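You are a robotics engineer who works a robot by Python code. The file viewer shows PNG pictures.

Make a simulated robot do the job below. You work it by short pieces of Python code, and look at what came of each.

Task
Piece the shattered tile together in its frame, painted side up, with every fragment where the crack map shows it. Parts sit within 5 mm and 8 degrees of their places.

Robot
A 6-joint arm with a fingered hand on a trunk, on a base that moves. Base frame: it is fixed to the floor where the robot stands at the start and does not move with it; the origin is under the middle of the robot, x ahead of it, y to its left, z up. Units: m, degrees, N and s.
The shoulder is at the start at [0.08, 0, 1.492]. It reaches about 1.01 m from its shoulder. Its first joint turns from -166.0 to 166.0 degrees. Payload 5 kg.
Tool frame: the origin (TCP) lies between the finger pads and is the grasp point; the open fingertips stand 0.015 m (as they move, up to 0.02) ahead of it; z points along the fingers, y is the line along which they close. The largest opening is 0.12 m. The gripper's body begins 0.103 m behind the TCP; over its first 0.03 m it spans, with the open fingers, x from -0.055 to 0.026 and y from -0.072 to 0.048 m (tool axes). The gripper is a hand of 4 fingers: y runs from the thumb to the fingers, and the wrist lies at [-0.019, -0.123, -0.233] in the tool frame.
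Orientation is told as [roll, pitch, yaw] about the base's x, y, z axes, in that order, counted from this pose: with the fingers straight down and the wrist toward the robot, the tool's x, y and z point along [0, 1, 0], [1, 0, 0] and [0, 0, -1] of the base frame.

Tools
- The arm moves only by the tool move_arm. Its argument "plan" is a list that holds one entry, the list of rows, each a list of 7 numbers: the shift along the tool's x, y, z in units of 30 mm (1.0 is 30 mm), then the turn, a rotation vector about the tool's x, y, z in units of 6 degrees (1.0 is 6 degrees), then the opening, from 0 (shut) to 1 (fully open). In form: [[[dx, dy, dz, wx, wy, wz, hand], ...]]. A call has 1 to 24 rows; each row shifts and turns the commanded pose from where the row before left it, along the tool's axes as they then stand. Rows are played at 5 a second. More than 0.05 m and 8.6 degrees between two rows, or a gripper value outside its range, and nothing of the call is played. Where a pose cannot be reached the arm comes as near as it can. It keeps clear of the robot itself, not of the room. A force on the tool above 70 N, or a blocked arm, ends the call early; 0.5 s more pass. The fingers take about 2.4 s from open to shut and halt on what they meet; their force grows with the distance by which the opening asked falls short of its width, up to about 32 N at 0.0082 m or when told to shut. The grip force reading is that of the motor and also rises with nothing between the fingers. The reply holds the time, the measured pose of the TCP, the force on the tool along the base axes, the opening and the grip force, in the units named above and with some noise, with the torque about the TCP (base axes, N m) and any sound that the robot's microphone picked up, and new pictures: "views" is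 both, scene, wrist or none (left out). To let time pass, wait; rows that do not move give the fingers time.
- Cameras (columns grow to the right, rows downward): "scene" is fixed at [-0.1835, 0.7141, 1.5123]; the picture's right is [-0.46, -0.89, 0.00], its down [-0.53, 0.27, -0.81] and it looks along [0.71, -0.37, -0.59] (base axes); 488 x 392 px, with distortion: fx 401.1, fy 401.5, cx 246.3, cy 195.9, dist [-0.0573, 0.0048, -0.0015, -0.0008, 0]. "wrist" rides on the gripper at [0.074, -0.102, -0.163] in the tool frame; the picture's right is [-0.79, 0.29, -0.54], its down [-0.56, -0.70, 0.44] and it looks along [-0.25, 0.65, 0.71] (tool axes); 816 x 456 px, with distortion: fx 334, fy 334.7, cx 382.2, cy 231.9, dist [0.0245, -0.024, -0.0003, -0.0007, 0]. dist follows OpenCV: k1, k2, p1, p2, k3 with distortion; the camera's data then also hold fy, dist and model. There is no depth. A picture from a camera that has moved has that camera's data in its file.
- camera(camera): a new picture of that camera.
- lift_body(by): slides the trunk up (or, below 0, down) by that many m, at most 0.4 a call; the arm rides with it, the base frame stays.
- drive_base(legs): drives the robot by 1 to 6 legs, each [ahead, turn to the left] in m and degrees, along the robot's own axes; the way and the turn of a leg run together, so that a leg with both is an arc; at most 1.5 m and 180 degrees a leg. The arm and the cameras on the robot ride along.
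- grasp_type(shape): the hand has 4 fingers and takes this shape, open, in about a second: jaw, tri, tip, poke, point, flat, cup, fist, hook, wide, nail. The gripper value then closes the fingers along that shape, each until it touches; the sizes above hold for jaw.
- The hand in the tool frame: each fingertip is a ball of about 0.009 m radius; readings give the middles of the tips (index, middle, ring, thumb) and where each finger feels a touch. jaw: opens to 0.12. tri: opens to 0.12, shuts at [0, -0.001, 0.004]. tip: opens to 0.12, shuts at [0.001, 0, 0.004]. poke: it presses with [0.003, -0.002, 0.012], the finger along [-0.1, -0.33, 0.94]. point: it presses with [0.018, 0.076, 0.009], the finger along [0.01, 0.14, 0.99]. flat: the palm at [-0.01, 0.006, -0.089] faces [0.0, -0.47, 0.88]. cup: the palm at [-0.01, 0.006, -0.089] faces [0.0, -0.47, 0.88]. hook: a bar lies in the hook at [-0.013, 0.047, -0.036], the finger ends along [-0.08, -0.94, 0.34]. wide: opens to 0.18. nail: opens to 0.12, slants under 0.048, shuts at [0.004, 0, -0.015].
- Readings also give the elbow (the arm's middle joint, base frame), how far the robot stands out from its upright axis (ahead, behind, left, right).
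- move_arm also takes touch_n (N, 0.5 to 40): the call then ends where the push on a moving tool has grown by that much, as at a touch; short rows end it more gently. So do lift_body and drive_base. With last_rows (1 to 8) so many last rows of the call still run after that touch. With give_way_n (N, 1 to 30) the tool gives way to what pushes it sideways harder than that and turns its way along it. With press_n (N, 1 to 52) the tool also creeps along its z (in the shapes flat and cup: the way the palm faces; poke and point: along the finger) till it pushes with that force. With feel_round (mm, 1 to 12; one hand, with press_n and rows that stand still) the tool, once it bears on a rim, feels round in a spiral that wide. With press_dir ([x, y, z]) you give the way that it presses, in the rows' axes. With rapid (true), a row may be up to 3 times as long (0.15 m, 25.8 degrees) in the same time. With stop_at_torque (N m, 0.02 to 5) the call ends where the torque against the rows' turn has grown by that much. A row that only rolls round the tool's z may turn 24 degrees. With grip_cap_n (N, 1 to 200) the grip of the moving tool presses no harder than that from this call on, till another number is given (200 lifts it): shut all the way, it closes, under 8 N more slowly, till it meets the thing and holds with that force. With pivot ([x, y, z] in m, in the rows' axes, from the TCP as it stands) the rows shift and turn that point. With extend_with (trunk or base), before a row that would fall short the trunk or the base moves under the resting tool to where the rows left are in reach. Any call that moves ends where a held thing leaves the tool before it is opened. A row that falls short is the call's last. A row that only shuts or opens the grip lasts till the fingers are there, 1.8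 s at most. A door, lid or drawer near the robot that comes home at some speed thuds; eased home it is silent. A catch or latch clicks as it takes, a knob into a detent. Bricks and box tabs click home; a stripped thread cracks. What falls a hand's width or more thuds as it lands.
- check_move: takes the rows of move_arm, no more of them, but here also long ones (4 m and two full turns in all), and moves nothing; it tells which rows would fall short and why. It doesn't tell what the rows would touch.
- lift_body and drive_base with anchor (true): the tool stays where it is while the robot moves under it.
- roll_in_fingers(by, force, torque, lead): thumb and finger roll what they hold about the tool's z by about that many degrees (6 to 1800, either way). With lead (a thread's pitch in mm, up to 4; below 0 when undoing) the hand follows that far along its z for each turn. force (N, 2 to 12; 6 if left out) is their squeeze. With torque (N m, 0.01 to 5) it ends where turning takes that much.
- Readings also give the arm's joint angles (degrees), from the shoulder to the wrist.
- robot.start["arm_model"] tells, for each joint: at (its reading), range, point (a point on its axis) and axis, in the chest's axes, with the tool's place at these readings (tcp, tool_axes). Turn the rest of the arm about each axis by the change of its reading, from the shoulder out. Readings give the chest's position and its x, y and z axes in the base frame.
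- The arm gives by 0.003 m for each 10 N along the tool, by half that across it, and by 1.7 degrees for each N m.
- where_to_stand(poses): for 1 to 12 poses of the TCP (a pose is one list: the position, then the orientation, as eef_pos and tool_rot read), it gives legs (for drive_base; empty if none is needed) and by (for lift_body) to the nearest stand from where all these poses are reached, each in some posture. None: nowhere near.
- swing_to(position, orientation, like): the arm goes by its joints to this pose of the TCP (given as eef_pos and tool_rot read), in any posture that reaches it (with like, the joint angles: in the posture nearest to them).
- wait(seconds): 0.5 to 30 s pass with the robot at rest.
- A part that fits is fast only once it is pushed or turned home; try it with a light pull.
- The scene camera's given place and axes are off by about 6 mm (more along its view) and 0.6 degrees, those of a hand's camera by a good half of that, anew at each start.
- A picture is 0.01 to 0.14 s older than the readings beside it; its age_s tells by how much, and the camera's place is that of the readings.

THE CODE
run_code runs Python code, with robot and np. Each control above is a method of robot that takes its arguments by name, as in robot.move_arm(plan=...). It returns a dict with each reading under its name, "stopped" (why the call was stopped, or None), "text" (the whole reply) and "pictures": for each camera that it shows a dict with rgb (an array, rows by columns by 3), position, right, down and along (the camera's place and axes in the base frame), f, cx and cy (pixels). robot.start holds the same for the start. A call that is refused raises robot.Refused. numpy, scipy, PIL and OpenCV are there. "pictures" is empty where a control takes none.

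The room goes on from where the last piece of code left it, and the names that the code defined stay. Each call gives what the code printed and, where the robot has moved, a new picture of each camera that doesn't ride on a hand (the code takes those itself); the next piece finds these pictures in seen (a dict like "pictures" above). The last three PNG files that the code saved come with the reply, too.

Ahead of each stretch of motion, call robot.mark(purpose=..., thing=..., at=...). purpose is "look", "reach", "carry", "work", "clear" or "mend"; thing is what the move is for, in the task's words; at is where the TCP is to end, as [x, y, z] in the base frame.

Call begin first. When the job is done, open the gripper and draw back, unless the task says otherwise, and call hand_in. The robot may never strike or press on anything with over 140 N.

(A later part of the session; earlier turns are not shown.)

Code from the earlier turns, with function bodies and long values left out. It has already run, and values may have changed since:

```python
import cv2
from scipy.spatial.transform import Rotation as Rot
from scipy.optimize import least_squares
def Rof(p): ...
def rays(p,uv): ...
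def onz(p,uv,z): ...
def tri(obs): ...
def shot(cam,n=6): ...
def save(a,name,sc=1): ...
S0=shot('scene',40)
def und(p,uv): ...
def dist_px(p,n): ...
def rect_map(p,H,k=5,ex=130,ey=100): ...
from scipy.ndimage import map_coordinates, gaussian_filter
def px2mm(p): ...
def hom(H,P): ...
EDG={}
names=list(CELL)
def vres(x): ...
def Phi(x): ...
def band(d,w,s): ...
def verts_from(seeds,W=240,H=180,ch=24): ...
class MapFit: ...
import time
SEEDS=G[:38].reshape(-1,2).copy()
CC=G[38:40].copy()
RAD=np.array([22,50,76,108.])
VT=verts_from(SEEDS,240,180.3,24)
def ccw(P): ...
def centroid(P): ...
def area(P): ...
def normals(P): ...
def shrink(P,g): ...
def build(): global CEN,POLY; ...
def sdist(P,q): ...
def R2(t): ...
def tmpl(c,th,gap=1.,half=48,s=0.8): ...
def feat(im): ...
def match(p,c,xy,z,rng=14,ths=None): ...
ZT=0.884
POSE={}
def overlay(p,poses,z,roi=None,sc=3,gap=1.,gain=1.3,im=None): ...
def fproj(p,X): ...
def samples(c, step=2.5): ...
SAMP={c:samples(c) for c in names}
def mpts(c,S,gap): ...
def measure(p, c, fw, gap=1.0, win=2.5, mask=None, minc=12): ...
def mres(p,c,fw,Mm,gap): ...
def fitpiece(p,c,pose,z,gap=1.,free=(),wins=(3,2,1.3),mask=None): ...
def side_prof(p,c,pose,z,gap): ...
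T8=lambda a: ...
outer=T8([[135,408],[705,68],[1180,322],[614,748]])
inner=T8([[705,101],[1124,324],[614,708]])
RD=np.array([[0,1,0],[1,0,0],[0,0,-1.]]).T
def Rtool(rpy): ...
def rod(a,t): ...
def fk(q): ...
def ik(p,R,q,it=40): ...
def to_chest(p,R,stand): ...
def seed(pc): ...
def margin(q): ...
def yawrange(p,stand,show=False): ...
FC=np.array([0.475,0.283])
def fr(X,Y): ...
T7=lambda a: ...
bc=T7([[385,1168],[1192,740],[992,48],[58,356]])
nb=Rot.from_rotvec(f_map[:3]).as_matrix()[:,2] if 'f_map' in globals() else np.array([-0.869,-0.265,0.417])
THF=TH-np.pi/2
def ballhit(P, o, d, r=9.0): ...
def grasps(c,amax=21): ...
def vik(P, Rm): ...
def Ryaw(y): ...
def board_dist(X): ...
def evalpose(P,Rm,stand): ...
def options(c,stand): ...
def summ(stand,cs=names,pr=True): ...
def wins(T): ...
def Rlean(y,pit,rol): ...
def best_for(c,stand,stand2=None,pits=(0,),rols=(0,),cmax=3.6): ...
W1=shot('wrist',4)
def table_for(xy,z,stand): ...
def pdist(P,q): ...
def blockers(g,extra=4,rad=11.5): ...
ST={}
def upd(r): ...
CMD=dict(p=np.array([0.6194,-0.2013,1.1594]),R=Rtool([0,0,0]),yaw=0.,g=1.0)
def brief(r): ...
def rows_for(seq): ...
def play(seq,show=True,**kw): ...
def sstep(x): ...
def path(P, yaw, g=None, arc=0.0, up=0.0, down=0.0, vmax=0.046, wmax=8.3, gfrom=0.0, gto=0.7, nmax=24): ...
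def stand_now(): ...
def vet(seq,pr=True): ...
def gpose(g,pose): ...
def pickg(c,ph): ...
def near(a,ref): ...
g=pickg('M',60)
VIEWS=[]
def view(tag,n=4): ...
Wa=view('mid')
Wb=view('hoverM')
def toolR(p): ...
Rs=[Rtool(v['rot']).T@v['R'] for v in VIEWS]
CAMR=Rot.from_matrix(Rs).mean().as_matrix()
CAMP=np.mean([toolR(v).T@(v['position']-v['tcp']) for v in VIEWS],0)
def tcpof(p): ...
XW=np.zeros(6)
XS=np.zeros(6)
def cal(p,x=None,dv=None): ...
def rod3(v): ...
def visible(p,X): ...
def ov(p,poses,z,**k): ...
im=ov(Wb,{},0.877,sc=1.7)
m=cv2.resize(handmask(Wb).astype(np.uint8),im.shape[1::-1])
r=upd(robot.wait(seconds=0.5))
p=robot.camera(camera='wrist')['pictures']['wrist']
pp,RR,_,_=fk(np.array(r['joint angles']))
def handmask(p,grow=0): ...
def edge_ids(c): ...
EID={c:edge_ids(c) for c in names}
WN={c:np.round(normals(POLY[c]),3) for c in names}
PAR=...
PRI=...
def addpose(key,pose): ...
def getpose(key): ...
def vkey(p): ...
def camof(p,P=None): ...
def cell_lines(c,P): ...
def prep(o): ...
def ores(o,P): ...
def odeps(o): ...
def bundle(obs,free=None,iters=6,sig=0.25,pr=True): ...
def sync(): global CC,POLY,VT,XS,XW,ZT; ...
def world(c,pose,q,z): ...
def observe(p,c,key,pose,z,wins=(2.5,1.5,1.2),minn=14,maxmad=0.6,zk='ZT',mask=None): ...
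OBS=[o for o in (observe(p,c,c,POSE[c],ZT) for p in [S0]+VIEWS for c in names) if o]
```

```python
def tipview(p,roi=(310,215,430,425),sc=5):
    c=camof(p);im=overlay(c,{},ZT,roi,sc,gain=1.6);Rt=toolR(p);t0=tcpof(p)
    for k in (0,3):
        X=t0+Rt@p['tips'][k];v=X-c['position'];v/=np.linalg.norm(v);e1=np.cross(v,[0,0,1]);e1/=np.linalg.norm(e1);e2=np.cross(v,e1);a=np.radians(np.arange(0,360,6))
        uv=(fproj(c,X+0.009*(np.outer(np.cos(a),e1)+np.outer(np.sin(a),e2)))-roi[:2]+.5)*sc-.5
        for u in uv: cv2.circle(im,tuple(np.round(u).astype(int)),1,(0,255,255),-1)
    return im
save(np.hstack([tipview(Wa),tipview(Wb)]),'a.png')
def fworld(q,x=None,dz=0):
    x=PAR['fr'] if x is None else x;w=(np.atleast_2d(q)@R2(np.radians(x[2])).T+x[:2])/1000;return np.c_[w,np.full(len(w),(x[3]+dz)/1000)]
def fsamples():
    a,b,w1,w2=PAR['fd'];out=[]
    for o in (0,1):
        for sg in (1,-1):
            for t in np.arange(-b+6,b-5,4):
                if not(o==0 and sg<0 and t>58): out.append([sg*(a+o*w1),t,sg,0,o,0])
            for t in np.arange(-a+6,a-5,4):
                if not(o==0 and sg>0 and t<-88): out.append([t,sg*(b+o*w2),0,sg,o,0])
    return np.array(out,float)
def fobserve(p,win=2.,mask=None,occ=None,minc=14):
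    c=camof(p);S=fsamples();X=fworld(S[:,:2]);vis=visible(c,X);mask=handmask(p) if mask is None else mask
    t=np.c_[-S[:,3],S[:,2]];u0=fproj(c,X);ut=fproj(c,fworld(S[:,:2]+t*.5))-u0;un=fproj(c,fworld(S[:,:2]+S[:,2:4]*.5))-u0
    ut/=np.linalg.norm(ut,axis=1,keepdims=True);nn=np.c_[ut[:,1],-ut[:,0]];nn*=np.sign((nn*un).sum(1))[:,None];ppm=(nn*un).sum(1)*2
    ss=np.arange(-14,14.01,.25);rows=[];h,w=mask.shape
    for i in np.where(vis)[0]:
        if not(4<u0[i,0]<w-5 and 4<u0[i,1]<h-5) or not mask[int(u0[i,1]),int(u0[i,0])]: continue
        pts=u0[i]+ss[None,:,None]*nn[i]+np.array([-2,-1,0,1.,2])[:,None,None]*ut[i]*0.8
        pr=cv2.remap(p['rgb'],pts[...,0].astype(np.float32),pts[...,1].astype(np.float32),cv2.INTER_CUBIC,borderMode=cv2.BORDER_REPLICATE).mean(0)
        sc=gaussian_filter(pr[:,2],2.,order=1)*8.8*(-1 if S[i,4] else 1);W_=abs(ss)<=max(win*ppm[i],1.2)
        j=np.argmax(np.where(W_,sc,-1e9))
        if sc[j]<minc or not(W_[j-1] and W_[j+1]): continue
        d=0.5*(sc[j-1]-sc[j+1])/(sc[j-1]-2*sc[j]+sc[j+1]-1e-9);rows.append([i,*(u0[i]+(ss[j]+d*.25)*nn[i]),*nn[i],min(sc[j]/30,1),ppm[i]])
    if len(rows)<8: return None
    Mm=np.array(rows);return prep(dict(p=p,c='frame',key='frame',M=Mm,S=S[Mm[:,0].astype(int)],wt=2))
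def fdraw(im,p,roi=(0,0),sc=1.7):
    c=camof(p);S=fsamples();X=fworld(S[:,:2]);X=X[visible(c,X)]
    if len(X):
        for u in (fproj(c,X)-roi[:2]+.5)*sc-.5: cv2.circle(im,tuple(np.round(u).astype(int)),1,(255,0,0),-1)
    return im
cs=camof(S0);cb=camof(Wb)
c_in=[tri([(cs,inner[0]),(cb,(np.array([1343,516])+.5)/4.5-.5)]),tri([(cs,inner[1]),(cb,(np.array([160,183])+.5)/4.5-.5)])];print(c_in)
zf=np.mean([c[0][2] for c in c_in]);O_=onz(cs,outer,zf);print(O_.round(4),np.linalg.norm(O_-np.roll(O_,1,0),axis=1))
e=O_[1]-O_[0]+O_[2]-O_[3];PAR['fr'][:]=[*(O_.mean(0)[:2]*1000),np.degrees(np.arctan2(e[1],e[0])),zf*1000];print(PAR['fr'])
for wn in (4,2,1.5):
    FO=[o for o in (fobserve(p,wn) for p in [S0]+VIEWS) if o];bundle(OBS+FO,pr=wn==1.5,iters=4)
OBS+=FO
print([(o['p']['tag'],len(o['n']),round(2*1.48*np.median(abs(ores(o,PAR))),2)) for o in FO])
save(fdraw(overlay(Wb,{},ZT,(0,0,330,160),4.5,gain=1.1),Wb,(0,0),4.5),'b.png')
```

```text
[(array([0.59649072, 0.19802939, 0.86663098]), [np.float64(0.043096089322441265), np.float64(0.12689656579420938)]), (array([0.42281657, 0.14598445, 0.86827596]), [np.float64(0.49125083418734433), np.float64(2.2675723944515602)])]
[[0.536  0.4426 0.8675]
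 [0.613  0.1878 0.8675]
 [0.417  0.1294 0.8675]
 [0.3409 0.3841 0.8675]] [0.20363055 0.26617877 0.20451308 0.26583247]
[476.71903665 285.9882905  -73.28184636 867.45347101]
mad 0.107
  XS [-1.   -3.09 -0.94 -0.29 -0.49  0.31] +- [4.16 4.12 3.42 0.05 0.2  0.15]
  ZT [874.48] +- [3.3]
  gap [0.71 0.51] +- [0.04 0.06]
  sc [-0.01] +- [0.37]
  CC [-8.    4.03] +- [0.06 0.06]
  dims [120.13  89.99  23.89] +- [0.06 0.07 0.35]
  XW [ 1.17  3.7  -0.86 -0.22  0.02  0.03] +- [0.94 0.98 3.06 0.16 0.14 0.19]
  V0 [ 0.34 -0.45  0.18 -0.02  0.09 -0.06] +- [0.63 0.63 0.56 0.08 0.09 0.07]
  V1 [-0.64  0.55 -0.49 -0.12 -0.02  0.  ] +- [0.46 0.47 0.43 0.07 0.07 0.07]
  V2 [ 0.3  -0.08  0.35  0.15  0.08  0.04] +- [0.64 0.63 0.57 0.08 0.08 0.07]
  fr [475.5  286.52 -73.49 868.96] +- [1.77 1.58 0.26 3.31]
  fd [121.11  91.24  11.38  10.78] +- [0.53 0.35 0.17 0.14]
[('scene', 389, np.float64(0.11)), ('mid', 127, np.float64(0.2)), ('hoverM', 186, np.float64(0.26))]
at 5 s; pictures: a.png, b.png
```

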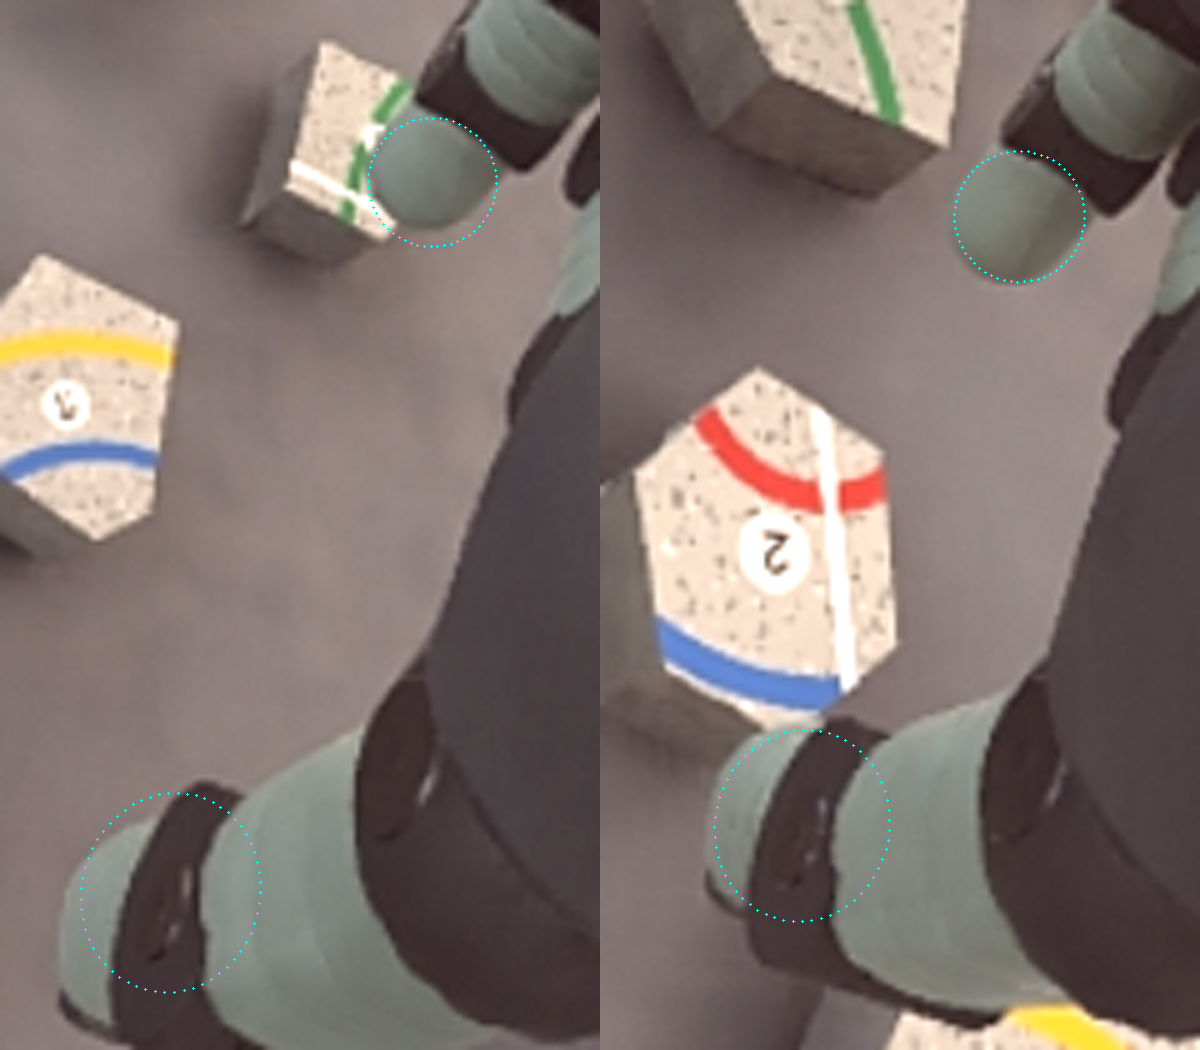

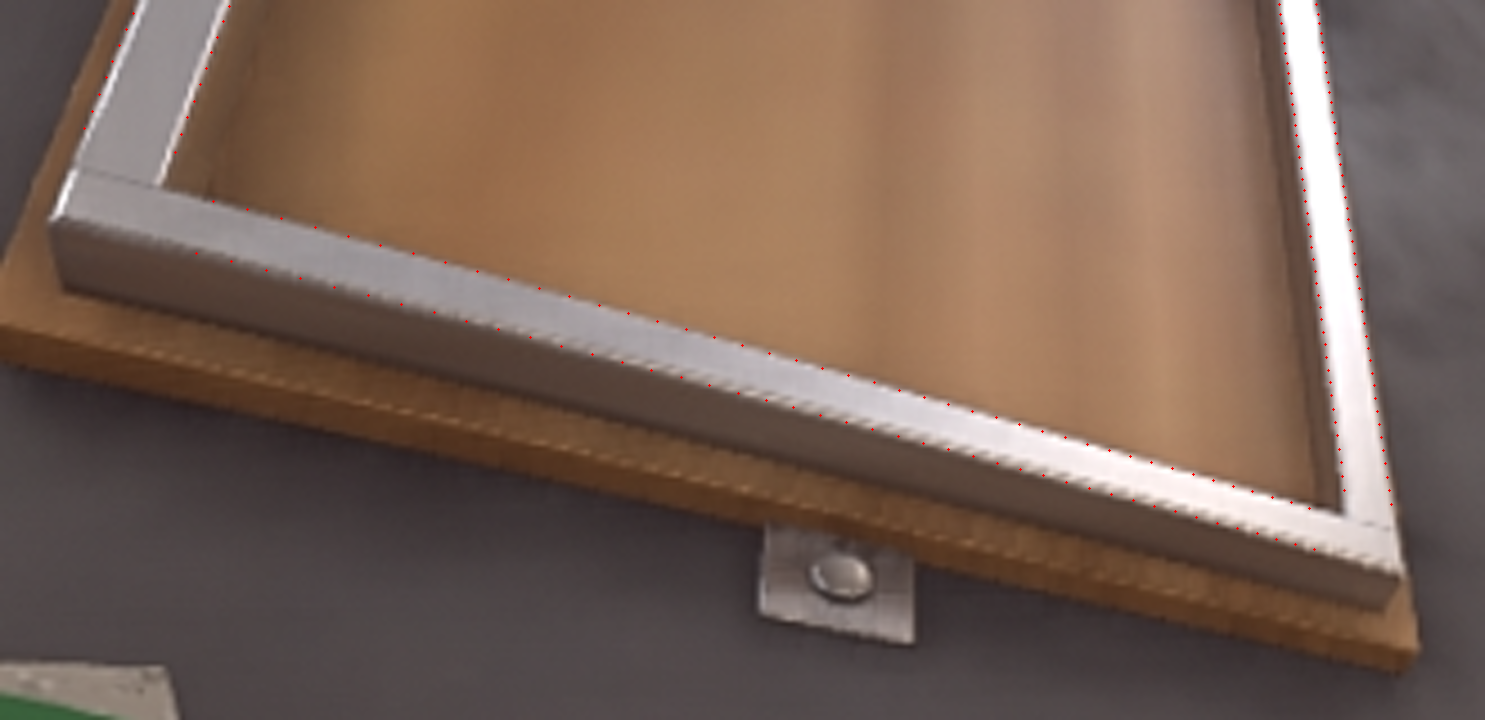

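```python
def toolpose(p):
    c=camof(p);R=rod3(np.radians(PAR[vkey(p)][3:]))@toolR(p);return c['position']-R@(CAMP+PAR['XW'][:3]/1000),R
def yawof(R): return np.degrees(np.arctan2(R[1,1],R[0,1]))
def line(P,yaw,g,steps,lat=0.6):
    # straight move; sideways part and turn are done in the first `lat` of the way
    p0,y0=CMD['p'],CMD['yaw'];s=np.cumsum(steps)/np.sum(steps);out=[]
    for u in s:
        v=min(u/lat,1);out.append((np.r_[p0[:2]+(P[:2]-p0[:2])*v,p0[2]+(P[2]-p0[2])*u],y0+(yaw-y0)*v,g))
    return out
tp,Rt=toolpose(Wb);print(tp,yawof(Rt),CMD['p'],CMD['yaw'])
tips=Wb['tips'];mid_t=(tips[0]+tips[3])/2
yd=near(np.degrees(POSE['M'][2])+g['ph'],CMD['yaw'])
des=np.r_[gpose(g,POSE['M']),ZT-0.006]-Ryaw(yd)[0]@np.array([0,mid_t[1],mid_t[2]])
print(des,yd)
seq=line(CMD['p']+des-tp,CMD['yaw']+near(yd-yawof(Rt),0),CMD['g'],[1,2,2,1.5,.6])
vet(seq);play(seq)
Wc=view('atM')
save(ov(Wc,POSE,ZT,roi=(200,150,520,456),sc=3.5),'a.png')
```

```text
[0.66087483 0.00190081 0.92864037] 72.78616297871774 [0.66168375 0.00172451 0.93      ] 72.70404137905996
[0.666549   0.00643426 0.87222535] 72.57436287723891
rows 5 joint margin 23.4 board clearance 0.087 | every row is in reach
fingertips at the last pose, as now bent (base frame): [[0.68, 0.046, 0.868], [0.677, -0.001, 0.929], [0.696, -0.011, 0.939], [0.654, -0.035, 0.87]]
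t 6.1 pos [0.6671, 0.0057, 0.8733] rot [0.1, 0.2, 72.7] F [-0.2, -0.2, -0.2] gap 0.0647 ff 0.1 tips [-0.0006, 0.042, 0.0049] [0.0007, -0.0435, 0.0026] chest z 1.4923  
    ["joints allow a turn about the tool's z of: [190.0, -30.0]"]
at 6 s; pictures: scene, a.png
```

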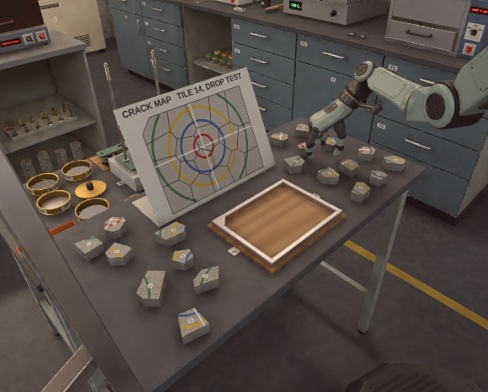

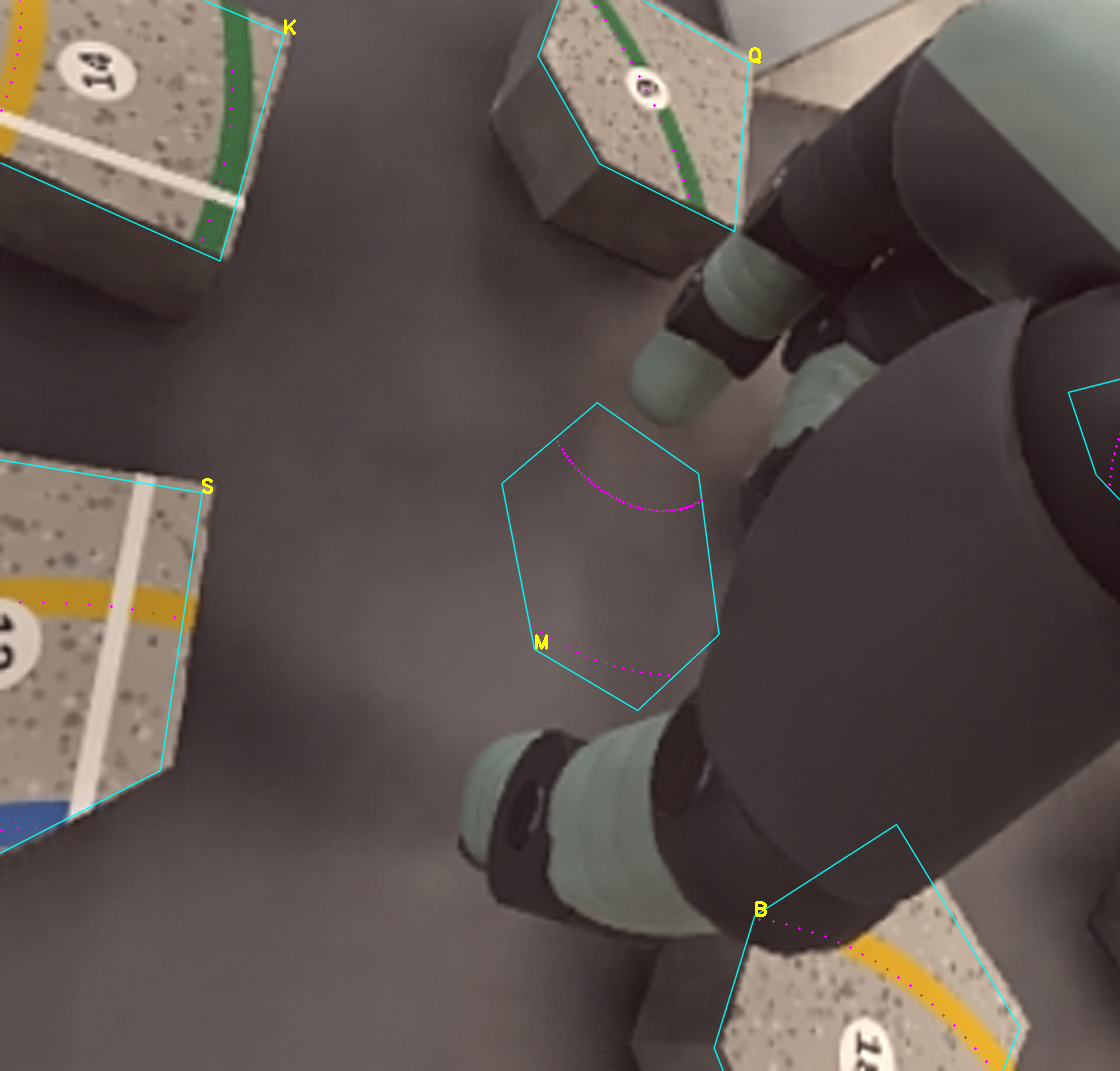

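```python
Sx=shot('scene',8);Wx=shot('wrist',1)
save(np.hstack([S0['rgb'][100:215,265:415],Sx['rgb'][100:215,265:415]])*1.5,'s.png',5)
save(Wx['rgb']*1.3,'a.png',1.7);save(Sx['rgb']*1.3,'b.png',3)
print(ST['r']['text'])
```

```text
t: 6.1
eef_pos: [0.6671, 0.0057, 0.8733]
tool_rot: [0.1, 0.2, 72.7]
contact_force: [-0.2, -0.2, -0.2]
moment: [0.0, 0.01, -0.02]
finger_gap: 0.0647
finger_force: 0.1
shape: tip
fingertips: [[-0.0006, 0.042, 0.0049], [-0.0124, -0.0039, -0.0559], [-0.0334, -0.0082, -0.0656], [0.0007, -0.0435, 0.0026]]
joint angles: [11.6, 31.3, 0.0, 55.6, 36.9, -84.1, -87.2]
elbow: [0.3197, -0.0504, 1.1613]
joints allow a turn about the tool's z of: [190.0, -30.0]
trunk travel left (down, up): [-0.771, 0.069]
robot x, y, heading: [-0.0032, -0.0014, 0.2]
stands out: [0.733, 0.296, 0.338, 0.338]
chest position: [0.0002, -0.0008, 1.4923]
chest axes: [[1.0, 0.0, -0.0001], [0.0, 1.0, 0.0], [0.0001, 0.0, 1.0]]
at 6 s; pictures: s.png, a.png, b.png
```

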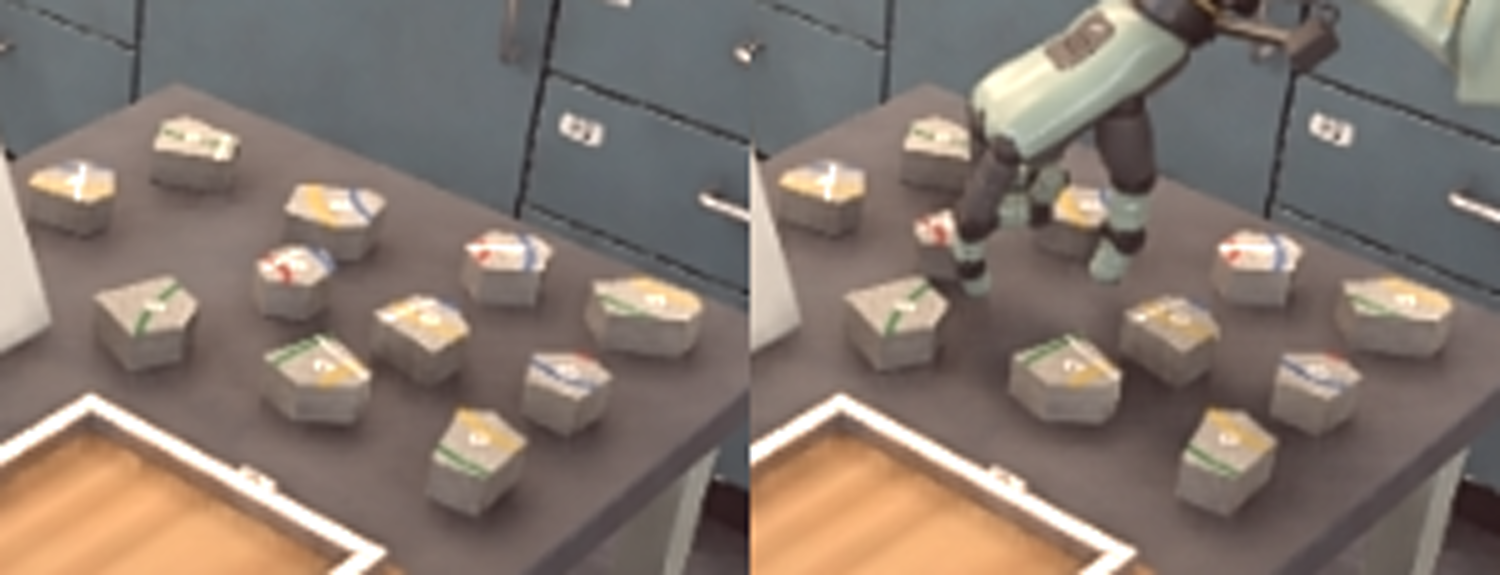

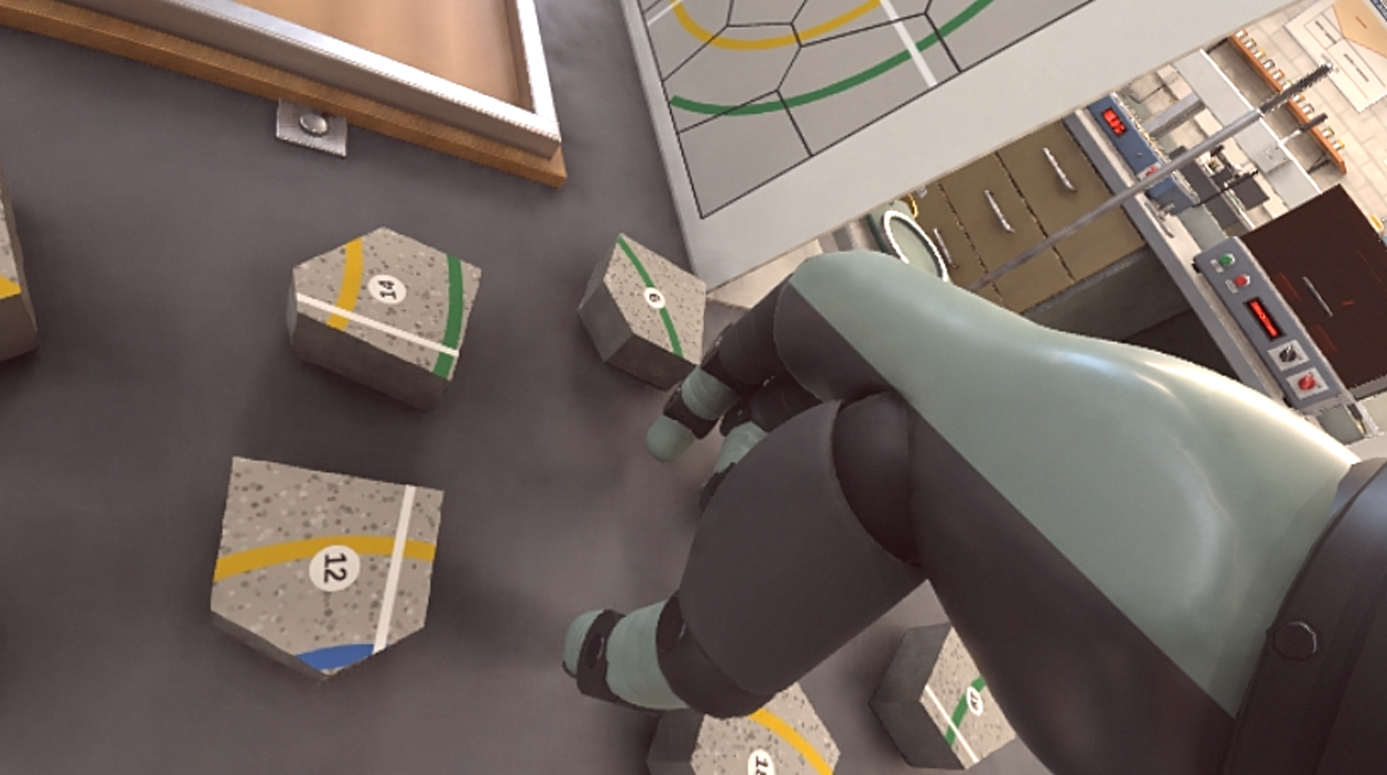

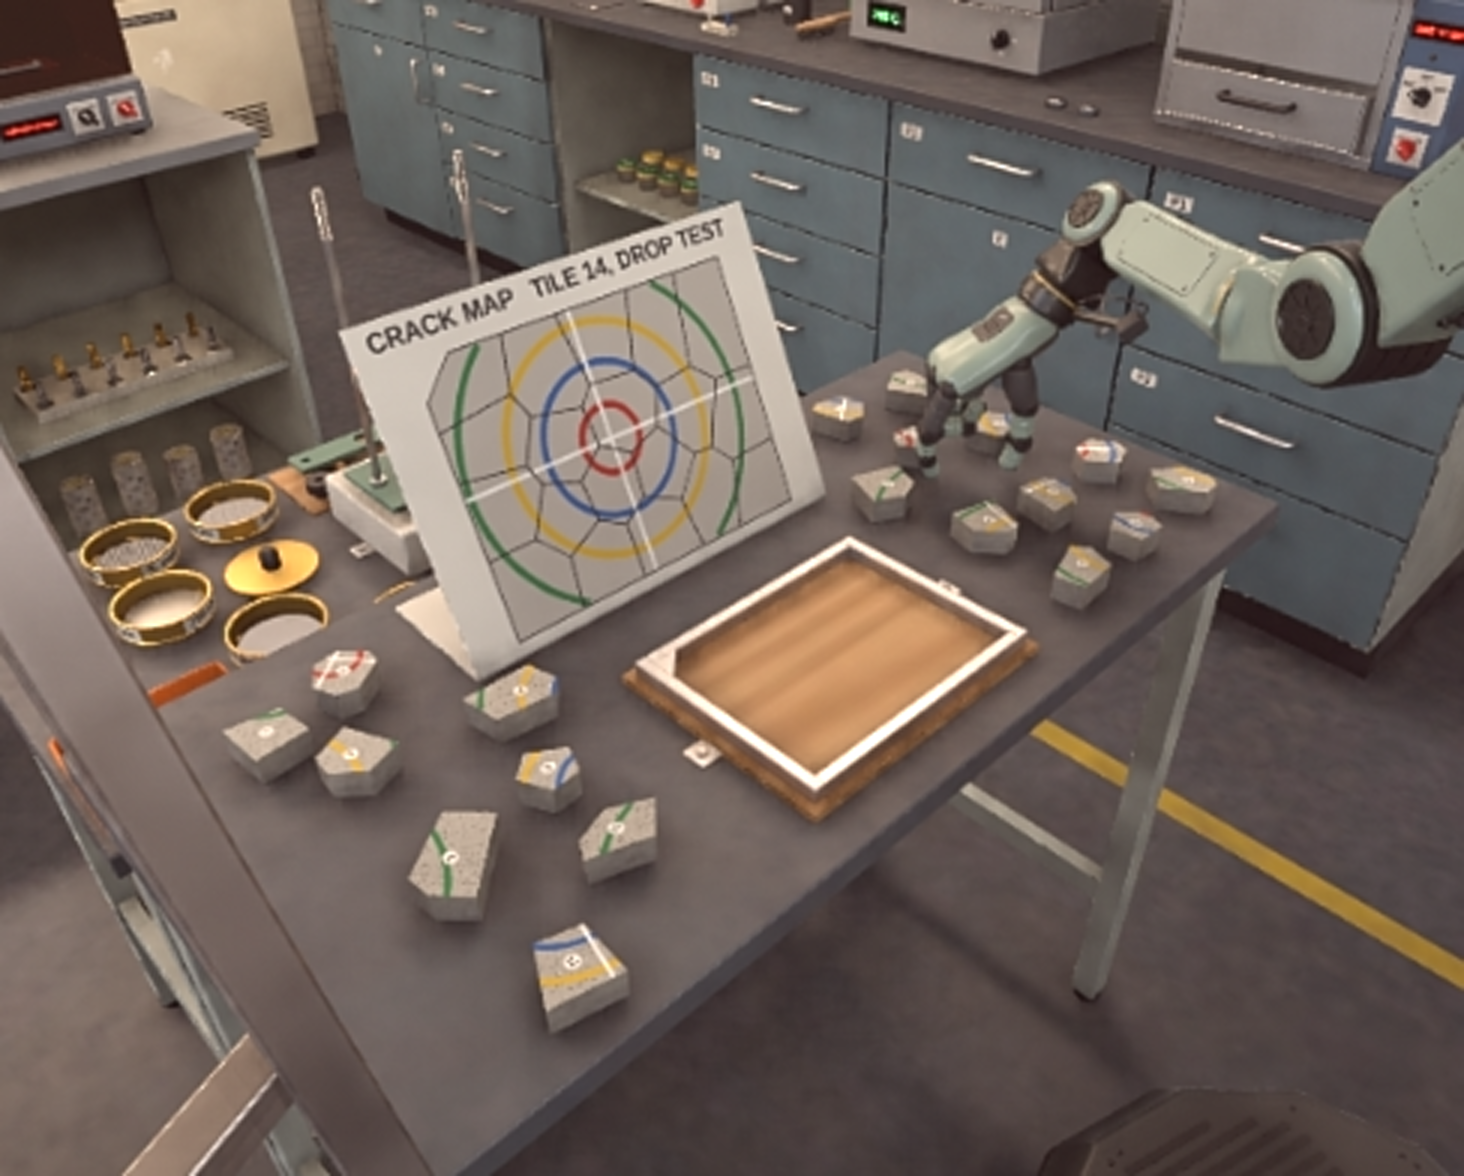

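```python
Sx['R']=Rof(Sx);cs=camof(Sx)
for c in names:
    if c=='M': continue
    o=observe(Sx,c,c,POSE[c],ZT)
    print(c,None if o is None else ((o['f']['pose']-POSE[c])*[1000,1000,57.3]).round(1),end=' | ')
print()
# M: left corner of the top before and after
a=onz(cs,[[265+(257+.5)/5-.5,100+(268+.5)/5-.5],[265+(915-750+.5)/5-.5,100+(231+.5)/5-.5]],ZT);print(a,a[1]-a[0])
Mg=POSE['M'].copy();Mg[:2]+=(a[1]-a[0])[:2];print(Mg)
save(np.hstack([overlay(camof(S0),{'M':POSE['M']},ZT,(295,130,340,175),14,gain=1.4),overlay(cs,{'M':Mg},ZT,(295,130,340,175),14,gain=1.4)]),'s.png')
print(fproj(camof(Wc),np.r_[Mg[:2],ZT]))
```

```text
A [-0.  -0.   0.1] | B [-1.2 -0.9  7.7] | C [-0.  0. -0.] | D [ 0. -0. -0.] | E [-0.  0.  0.] | F [ 0.  -0.2 -0.5] | G [-0.3  0.4  0.2] | H [-0.   0.1 -0.1] | I [ 0.2 -0.2  0.1] | J [-0.4  0.  -0.9] | K [-0.1 -0.   0.9] | L [-0.  -0.   0.1] | N [-0.2 -0.1  0.5] | O [ 0.3  0.2 -0.4] | P [ 0.  -0.  -0.2] | Q [-0.  -0.1  0.1] | R [-0. -0. -0.] | S [0.3 0.2 0.3] | 
[[0.67361869 0.02930682 0.87447535]
 [0.73936475 0.05421099 0.87447535]] [0.06574606 0.02490417 0.        ]
[0.73114782 0.03102259 0.21946403]
[[455.2208761  293.73989899]]
at 6 s; pictures: s.png
```

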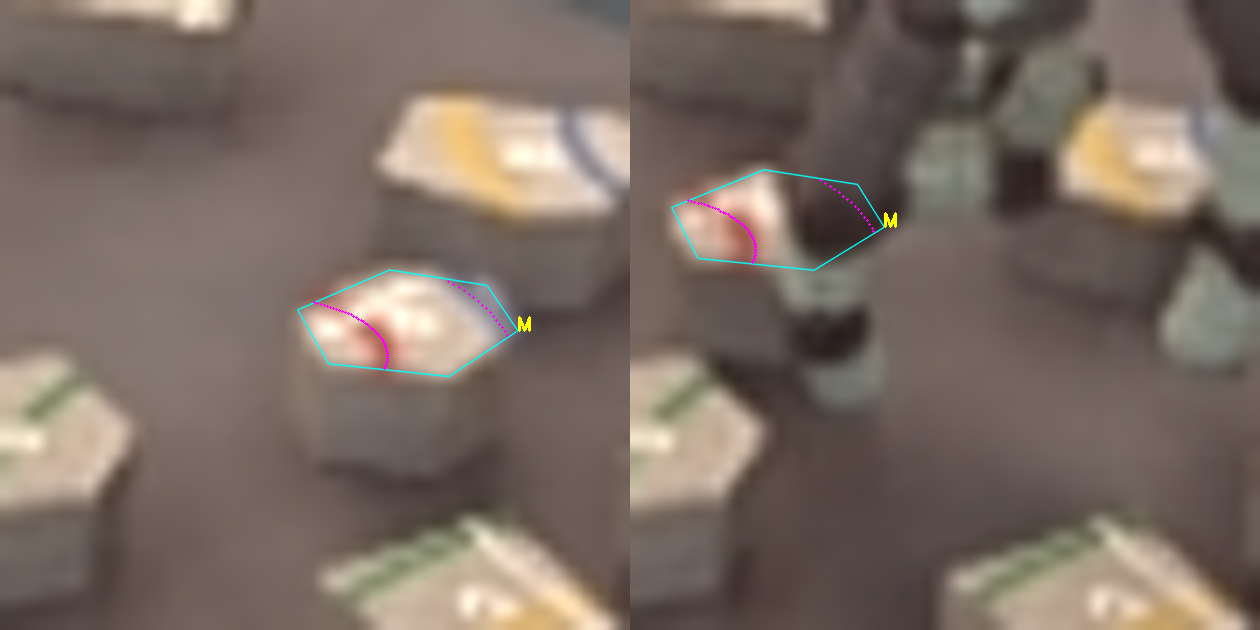

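```python
cs=camof(S0);bb=onz(cs,bc[:2],ZT-0.025);d=rays(cs,bc[2:]);bt=cs['position']+d*(((bb.mean(0)-cs['position'])@nb)/(d@nb))[:,None];BOARD=np.vstack([bb,bt]);print(BOARD.round(3))
FC=PAR['fr'][:2]/1000;THF=np.radians(PAR['fr'][2]);TH=THF+np.pi/2
seq=path(np.r_[gpose(g,Mg),0.915],CMD['yaw'],up=0.035,vmax=.03)
for s in seq: print(s[0].round(3))
m=vet(seq)
print(evalpose(np.array([np.r_[Mg[:2],.872]]*5),Ryaw(np.array([53,63,73,83,93.])),stand_now())[:2])
if m[0]>3 and m[1]>0.02:
    robot.mark(purpose='mend',thing='fragment 2, which has shifted on the table',at=[*gpose(g,Mg).round(3).tolist(),0.873])
    play(seq);Wd=view('hoverM2')
    r_=match(camof(Wd),'M',Mg[:2],ZT,rng=12);print(r_)
    save(ov(Wd,dict(POSE,M=np.array(r_[1:])),ZT,sc=1.7),'a.png')
```

```text
[[0.597 0.559 0.849]
 [0.707 0.157 0.849]
 [0.836 0.186 1.123]
 [0.713 0.595 1.126]]
[0.667 0.006 0.886]
[0.672 0.008 0.909]
[0.696 0.017 0.911]
[0.72  0.026 0.914]
[0.732 0.031 0.915]
rows 5 joint margin 11.2 board clearance 0.067 | every row is in reach
fingertips at the last pose, as now bent (base frame): [[0.744, 0.071, 0.909], [0.742, 0.023, 0.97], [0.761, 0.013, 0.98], [0.719, -0.01, 0.911]]
(array([ 19.10037095,   9.30804072,  -8.3293912 , -99.        ,
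       -99.        ]), array([0.07605411, 0.06884967, 0.06338154, 0.06014773, 0.05948994]))
t 7.5 pos [0.7323, 0.0302, 0.9139] rot [0.2, 0.3, 72.7] F [-0.3, 0.4, -0.1] gap 0.0647 ff 0.0 tips [-0.0006, 0.042, 0.0049] [0.0007, -0.0435, 0.0026] chest z 1.4923  
    ["joints allow a turn about the tool's z of: [170.0, -10.0]"]
(np.float64(683.0204144188327), np.float64(0.7321478199376468), np.float64(0.031022586523956466), np.float64(0.15707963267948966))
at 8 s; pictures: scene, a.png
```

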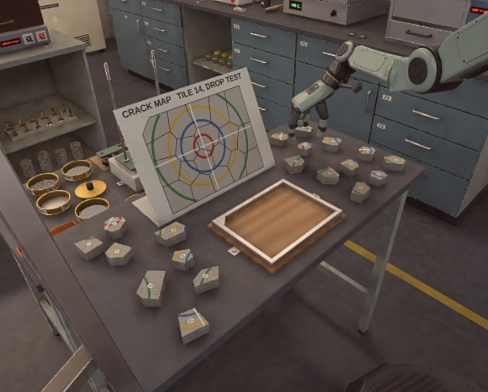

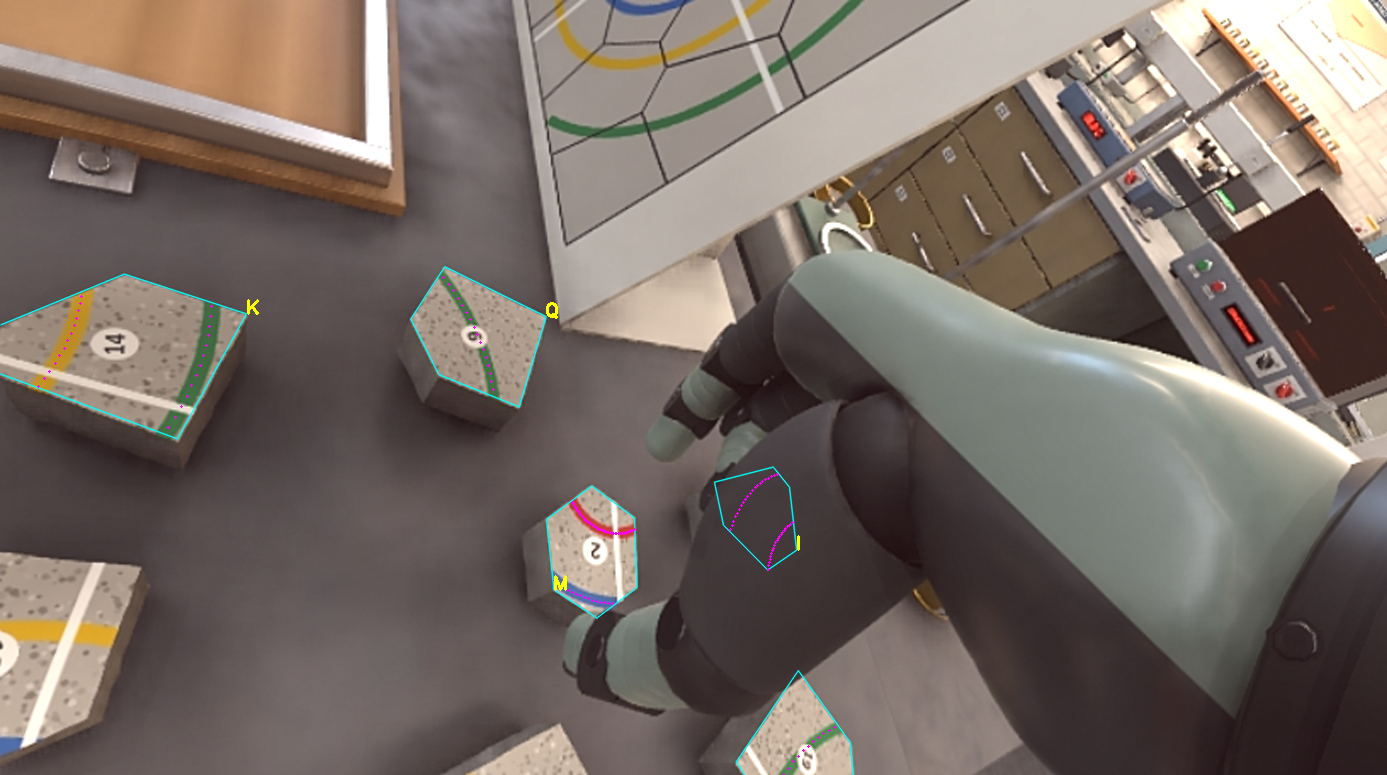

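```python
def retire(c):
    k=c+'_%d'%len([1 for x in PAR if x.startswith('P'+c+'_')]);PAR['P'+k]=PAR['P'+c].copy()
    for o in OBS:
        if o['key']==c: o['key']=k
PLACED=[];HELD=[None]
def zof(c): return PAR['ZF'][0]/1000 if c in PLACED else ZT
def absorb(p,skip=(),frame=True,mask=None,pr=True):
    new=[]
    for c in names:
        if c in skip or c==HELD[0]: continue
        o=observe(p,c,c,POSE[c],zof(c),zk='ZF' if c in PLACED else 'ZT',mask=mask)
        if o: new.append(o)
    if frame:
        o=fobserve(p,2.5,mask=mask)
        if o: new.append(o)
    k=vkey(p);bundle(new,free=lambda x:x==k,iters=4,pr=False)
    if pr: print(p['tag'],PAR[k].round(2),[(o['c'],len(o['n']),float(round(1.48*np.median(abs(ores(o,PAR))),2))) for o in new])
    OBS.extend(new);return new
absorb(Wc,skip='M');retire('M');addpose('M',np.array(r_[1:]));sync();absorb(Wd)
t0=time.time();bundle(OBS,iters=3);print(time.time()-t0,POSE['M'])
def descend_to(p,g,h,steps=(1,2,2,1.5,.6)):
    c=g['c'];tp,Rt=toolpose(p);tips=p['tips'];mid_t=(tips[0]+tips[3])/2
    yd=near(np.degrees(POSE[c][2])+g['ph'],CMD['yaw'])
    des=np.r_[gpose(g,POSE[c]),ZT-h]-Ryaw(yd)[0]@np.array([0,mid_t[1],mid_t[2]])
    return line(CMD['p']+des-tp,CMD['yaw']+near(yd-yawof(Rt),0),CMD['g'],steps)
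g=pickg('M',58);print(g)
seq=descend_to(Wd,g,0.006,(1,2,1.5,.6));m=vet(seq)
if 'every row is in reach' in m[2]:
    robot.mark(purpose='reach',thing='fragment 2',at=seq[-1][0].round(3).tolist())
    play(seq);We=view('atM2');absorb(We)
    save(ov(We,POSE,ZT,roi=(250,180,500,440),sc=4),'a.png')
```

```text
atM [-0.89 -0.82 -1.21  0.09 -0.02  0.  ] [('B', 23, 0.18), ('J', 41, 0.11), ('K', 56, 0.21), ('Q', 70, 0.16), ('S', 61, 0.24), ('frame', 98, 0.16)]
hoverM2 [-0.02 -0.01  0.18  0.1   0.05  0.03] [('J', 23, 0.24), ('K', 54, 0.19), ('M', 42, 0.62), ('Q', 75, 0.17), ('S', 33, 0.14), ('frame', 104, 0.11)]
mad 0.112
  XS [ 0.6  -4.16 -2.06 -0.27 -0.46  0.31] +- [3.56 3.54 3.36 0.05 0.19 0.14]
  ZT [875.3] +- [3.17]
  gap [0.68 0.48] +- [0.03 0.06]
  sc [-0.36] +- [0.29]
  CC [-7.98  4.02] +- [0.05 0.04]
  dims [120.14  89.95  23.92] +- [0.05 0.05 0.35]
  XW [ 1.95  3.67 -1.   -0.24  0.03  0.02] +- [0.79 0.85 3.06 0.14 0.12 0.17]
  V2 [0.66 0.2  0.64 0.12 0.09 0.03] +- [0.41 0.41 0.36 0.06 0.06 0.05]
  fr [475.41 285.98 -73.56 869.61] +- [1.48 1.2  0.24 3.17]
  fd [120.74  91.02  11.47  10.63] +- [0.45 0.27 0.11 0.1 ]
  V3 [-0.6  -0.63 -0.85  0.06 -0.01 -0.01] +- [0.4  0.4  0.43 0.06 0.06 0.05]
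  V4 [0.16 0.27 0.59 0.04 0.05 0.05] +- [0.44 0.45 0.38 0.07 0.07 0.06]
5.121717691421509 [0.7314956  0.03185188 0.1626293 ]
{'c': 'M', 'ph': 58, 'mid': array([ 0.80628476, -0.59675457]), 'w': np.float64(45.659808072430565), 'an': np.float64(2.311906984741304), 'off': np.float64(0.9310201563228233), 'mg': np.float64(7.608632496308748), 'cost': np.float64(0.44870727450558867), 'ed': (np.int64(3), np.int64(0))}
rows 4 joint margin 2.9 board clearance 0.066 | every row is in reach
fingertips at the last pose, as now bent (base frame): [[0.75, 0.07, 0.868], [0.743, 0.023, 0.929], [0.761, 0.011, 0.939], [0.717, -0.008, 0.87]]
t 8.7 pos [0.7331, 0.0308, 0.8724] rot [0.0, 0.3, 67.1] F [0.2, 0.6, -0.1] gap 0.0647 ff 0.0 tips [-0.0006, 0.042, 0.0049] [0.0007, -0.0435, 0.0026] chest z 1.4923  
    ["joints allow a turn about the tool's z of: [150.0, 0.0]"]
atM2 [ 0.62  0.48  0.44  0.06  0.08 -0.07] [('J', 48, 0.16), ('K', 35, 0.2), ('M', 30, 0.14), ('Q', 75, 0.23), ('frame', 41, 0.09)]
at 9 s; pictures: scene, a.png
```

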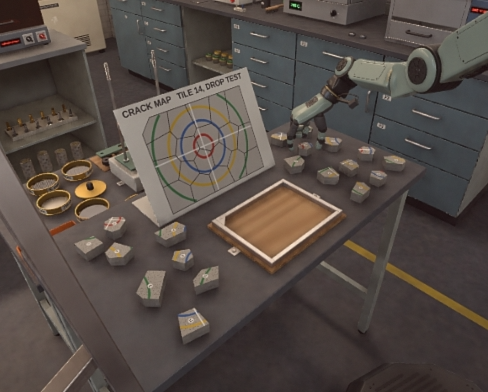

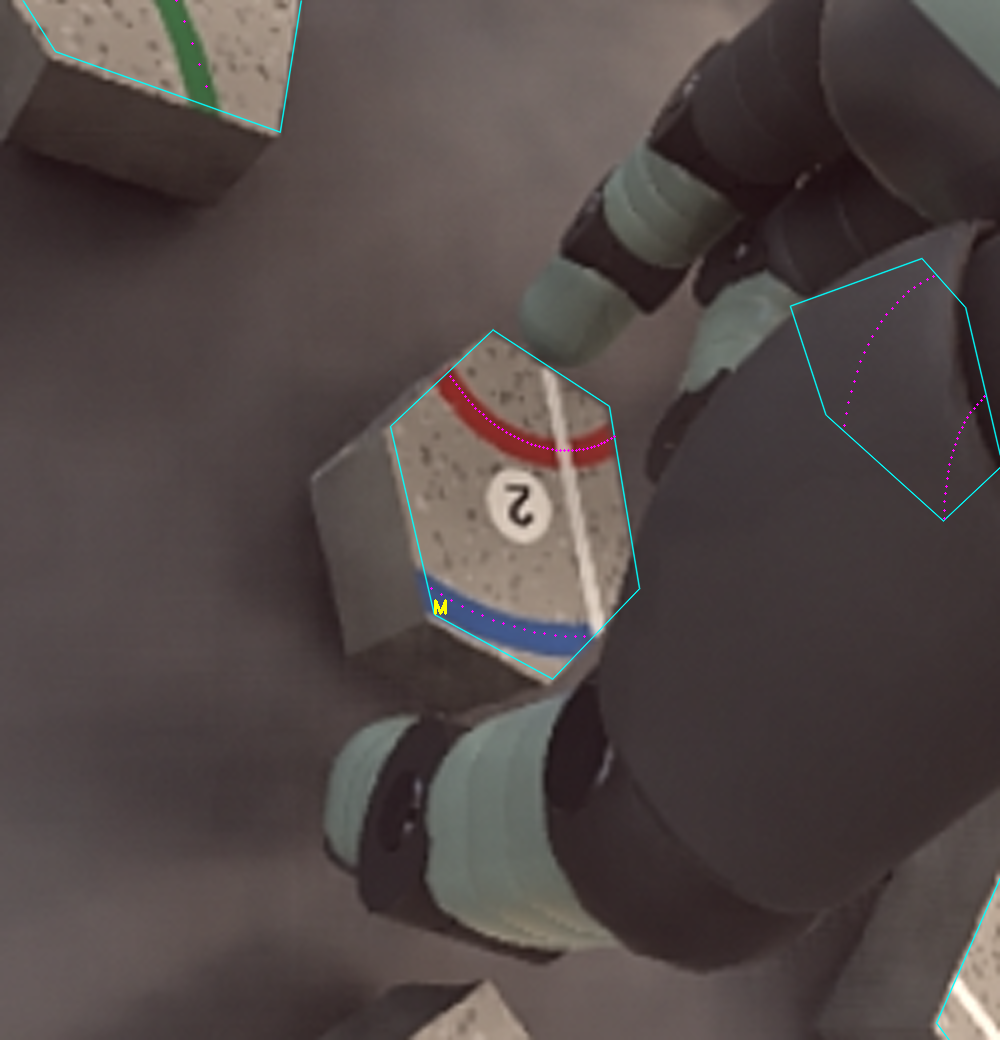

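```python
def ov(p,poses,z=None,**k):
    c=camof(p);zz={n:zof(n) for n in poses} if z is None or not isinstance(z,dict) else z
    return overlay(c,{n:po for n,po in poses.items() if visible(c,np.r_[po[:2],zz[n]])[0]},zz,gap=.7,**k)
r=play([(CMD['p'],CMD['yaw'],0.)],grip_cap_n=12);print(r['text'])
Wf=view('gripM');HELD[0]='M';absorb(Wf)
def fit6(p,c,R0,t0,free=(0,1,2,3,4,5),wins=(3,2,1.3),mask=None,pri=None):
    # piece pose (R0,t0: top face centre) in the world of view p ; x = dx,dy,dz mm, rx,ry,rz deg
    cm=camof(p);mask=handmask(p) if mask is None else mask;x=np.zeros(6);idx=list(free);s=(1+PAR['sc'][0]/100)/1000;gap=PAR['gap'][0]
    def fw_(x):
        R=rod3(np.radians(x[3:]))@R0;return lambda q:(np.atleast_2d(q)-CEN[c])@R[:,:2].T*s+t0+x[:3]/1000
    for wn in wins:
        Mm=measure(cm,c,fw_(x),gap,wn,mask)
        def r(y):
            xx=x.copy();xx[idx]=y;rr=mres(cm,c,fw_(xx),Mm,gap);return rr if pri is None else np.r_[rr,0.3*xx/pri]
        f=least_squares(r,x[idx],loss='cauchy',f_scale=0.4);x[idx]=f.x
    sd=np.zeros(6);sd[idx]=np.sqrt(np.diag(np.linalg.inv(f.jac.T@f.jac+1e-9*np.eye(len(idx)))))*0.3
    return dict(x=x,R=rod3(np.radians(x[3:]))@R0,t=t0+x[:3]/1000,M=Mm,mad=1.48*np.median(abs(f.fun[:len(Mm)])),sd=sd,fw=fw_(x))
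Rz3=lambda t:Rot.from_euler('z',t).as_matrix()
for fre in [(0,1,5),(0,1,2,3,4,5)]:
    f=fit6(Wf,'M',Rz3(POSE['M'][2]),np.r_[POSE['M'][:2],ZT],fre);print(f['x'].round(2),f['sd'].round(2),f['mad'],len(f['M']))
def drawfit(p,c,f,roi=(280,200,480,420),sc=4,im=None,gain=1.5):
    cm=camof(p);im=overlay(cm,{},ZT,roi,sc,gain=gain) if im is None else im;T=lambda uv:(uv-roi[:2]+.5)*sc-.5
    cv2.polylines(im,[np.round(T(fproj(cm,f['fw'](shrink(POLY[c],.7))))*16).astype(np.int32)],True,(0,255,255),1,cv2.LINE_AA,4)
    for u in T(f['M'][:,1:3]): cv2.circle(im,tuple(np.round(u).astype(int)),1,(255,0,0),-1)
    return im
save(drawfit(Wf,'M',f),'a.png')
```

```text
t 10.2 pos [0.7333, 0.0308, 0.8723] rot [-0.1, 0.2, 67.1] F [0.4, 0.0, 0.9] gap 0.0419 ff 12.2 tips [-0.0005, 0.0277, 0.0056] [-0.0002, -0.032, 0.003] chest z 1.4923  
    ['mean force: [-0.1, 0.07, 0.15]', 'touch: [[-0.0006, 0.0218, 0.0055], -, -, [0.0003, -0.0242, 0.003]]', "joints allow a turn about the tool's z of: [150.0, 0.0]"]
t: 10.2
eef_pos: [0.7333, 0.0308, 0.8723]
tool_rot: [-0.1, 0.2, 67.1]
contact_force: [0.4, 0.0, 0.9]
mean force: [-0.1, 0.07, 0.15]
moment: [-0.05, -0.02, -0.01]
finger_gap: 0.0419
finger_force: 12.2
shape: tip
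fingertips: [[-0.0005, 0.0277, 0.0056], [-0.0109, -0.0043, -0.0585], [-0.0327, -0.0083, -0.0696], [-0.0002, -0.032, 0.003]]
touch: [[-0.0006, 0.0218, 0.0055], -, -, [0.0003, -0.0242, 0.003]]
joint angles: [8.1, 43.3, 0.0, 33.3, 37.9, -70.4, -86.3]
elbow: [0.3852, -0.0419, 1.2235]
joints allow a turn about the tool's z of: [150.0, 0.0]
trunk travel left (down, up): [-0.771, 0.069]
robot x, y, heading: [-0.0032, -0.0014, 0.2]
stands out: [0.801, 0.296, 0.338, 0.338]
chest position: [0.0004, -0.0008, 1.4923]
chest axes: [[1.0, 0.0, -0.0002], [0.0, 1.0, 0.0], [0.0002, 0.0, 1.0]]
gripM [ 0.3   0.4   0.07  0.02  0.02 -0.08] [('J', 49, 0.15), ('K', 34, 0.18), ('Q', 75, 0.21), ('frame', 40, 0.1)]
[-0.23 -0.39  0.    0.    0.   -0.21] [0.06 0.09 0.   0.   0.   0.32] 0.07708364078545918 22
[-1.04 -1.04  1.28  0.47  1.08  0.22] [1.42 1.13 2.3  0.96 1.43 0.65] 0.11626334075882312 22
at 10 s; pictures: scene, a.png
```

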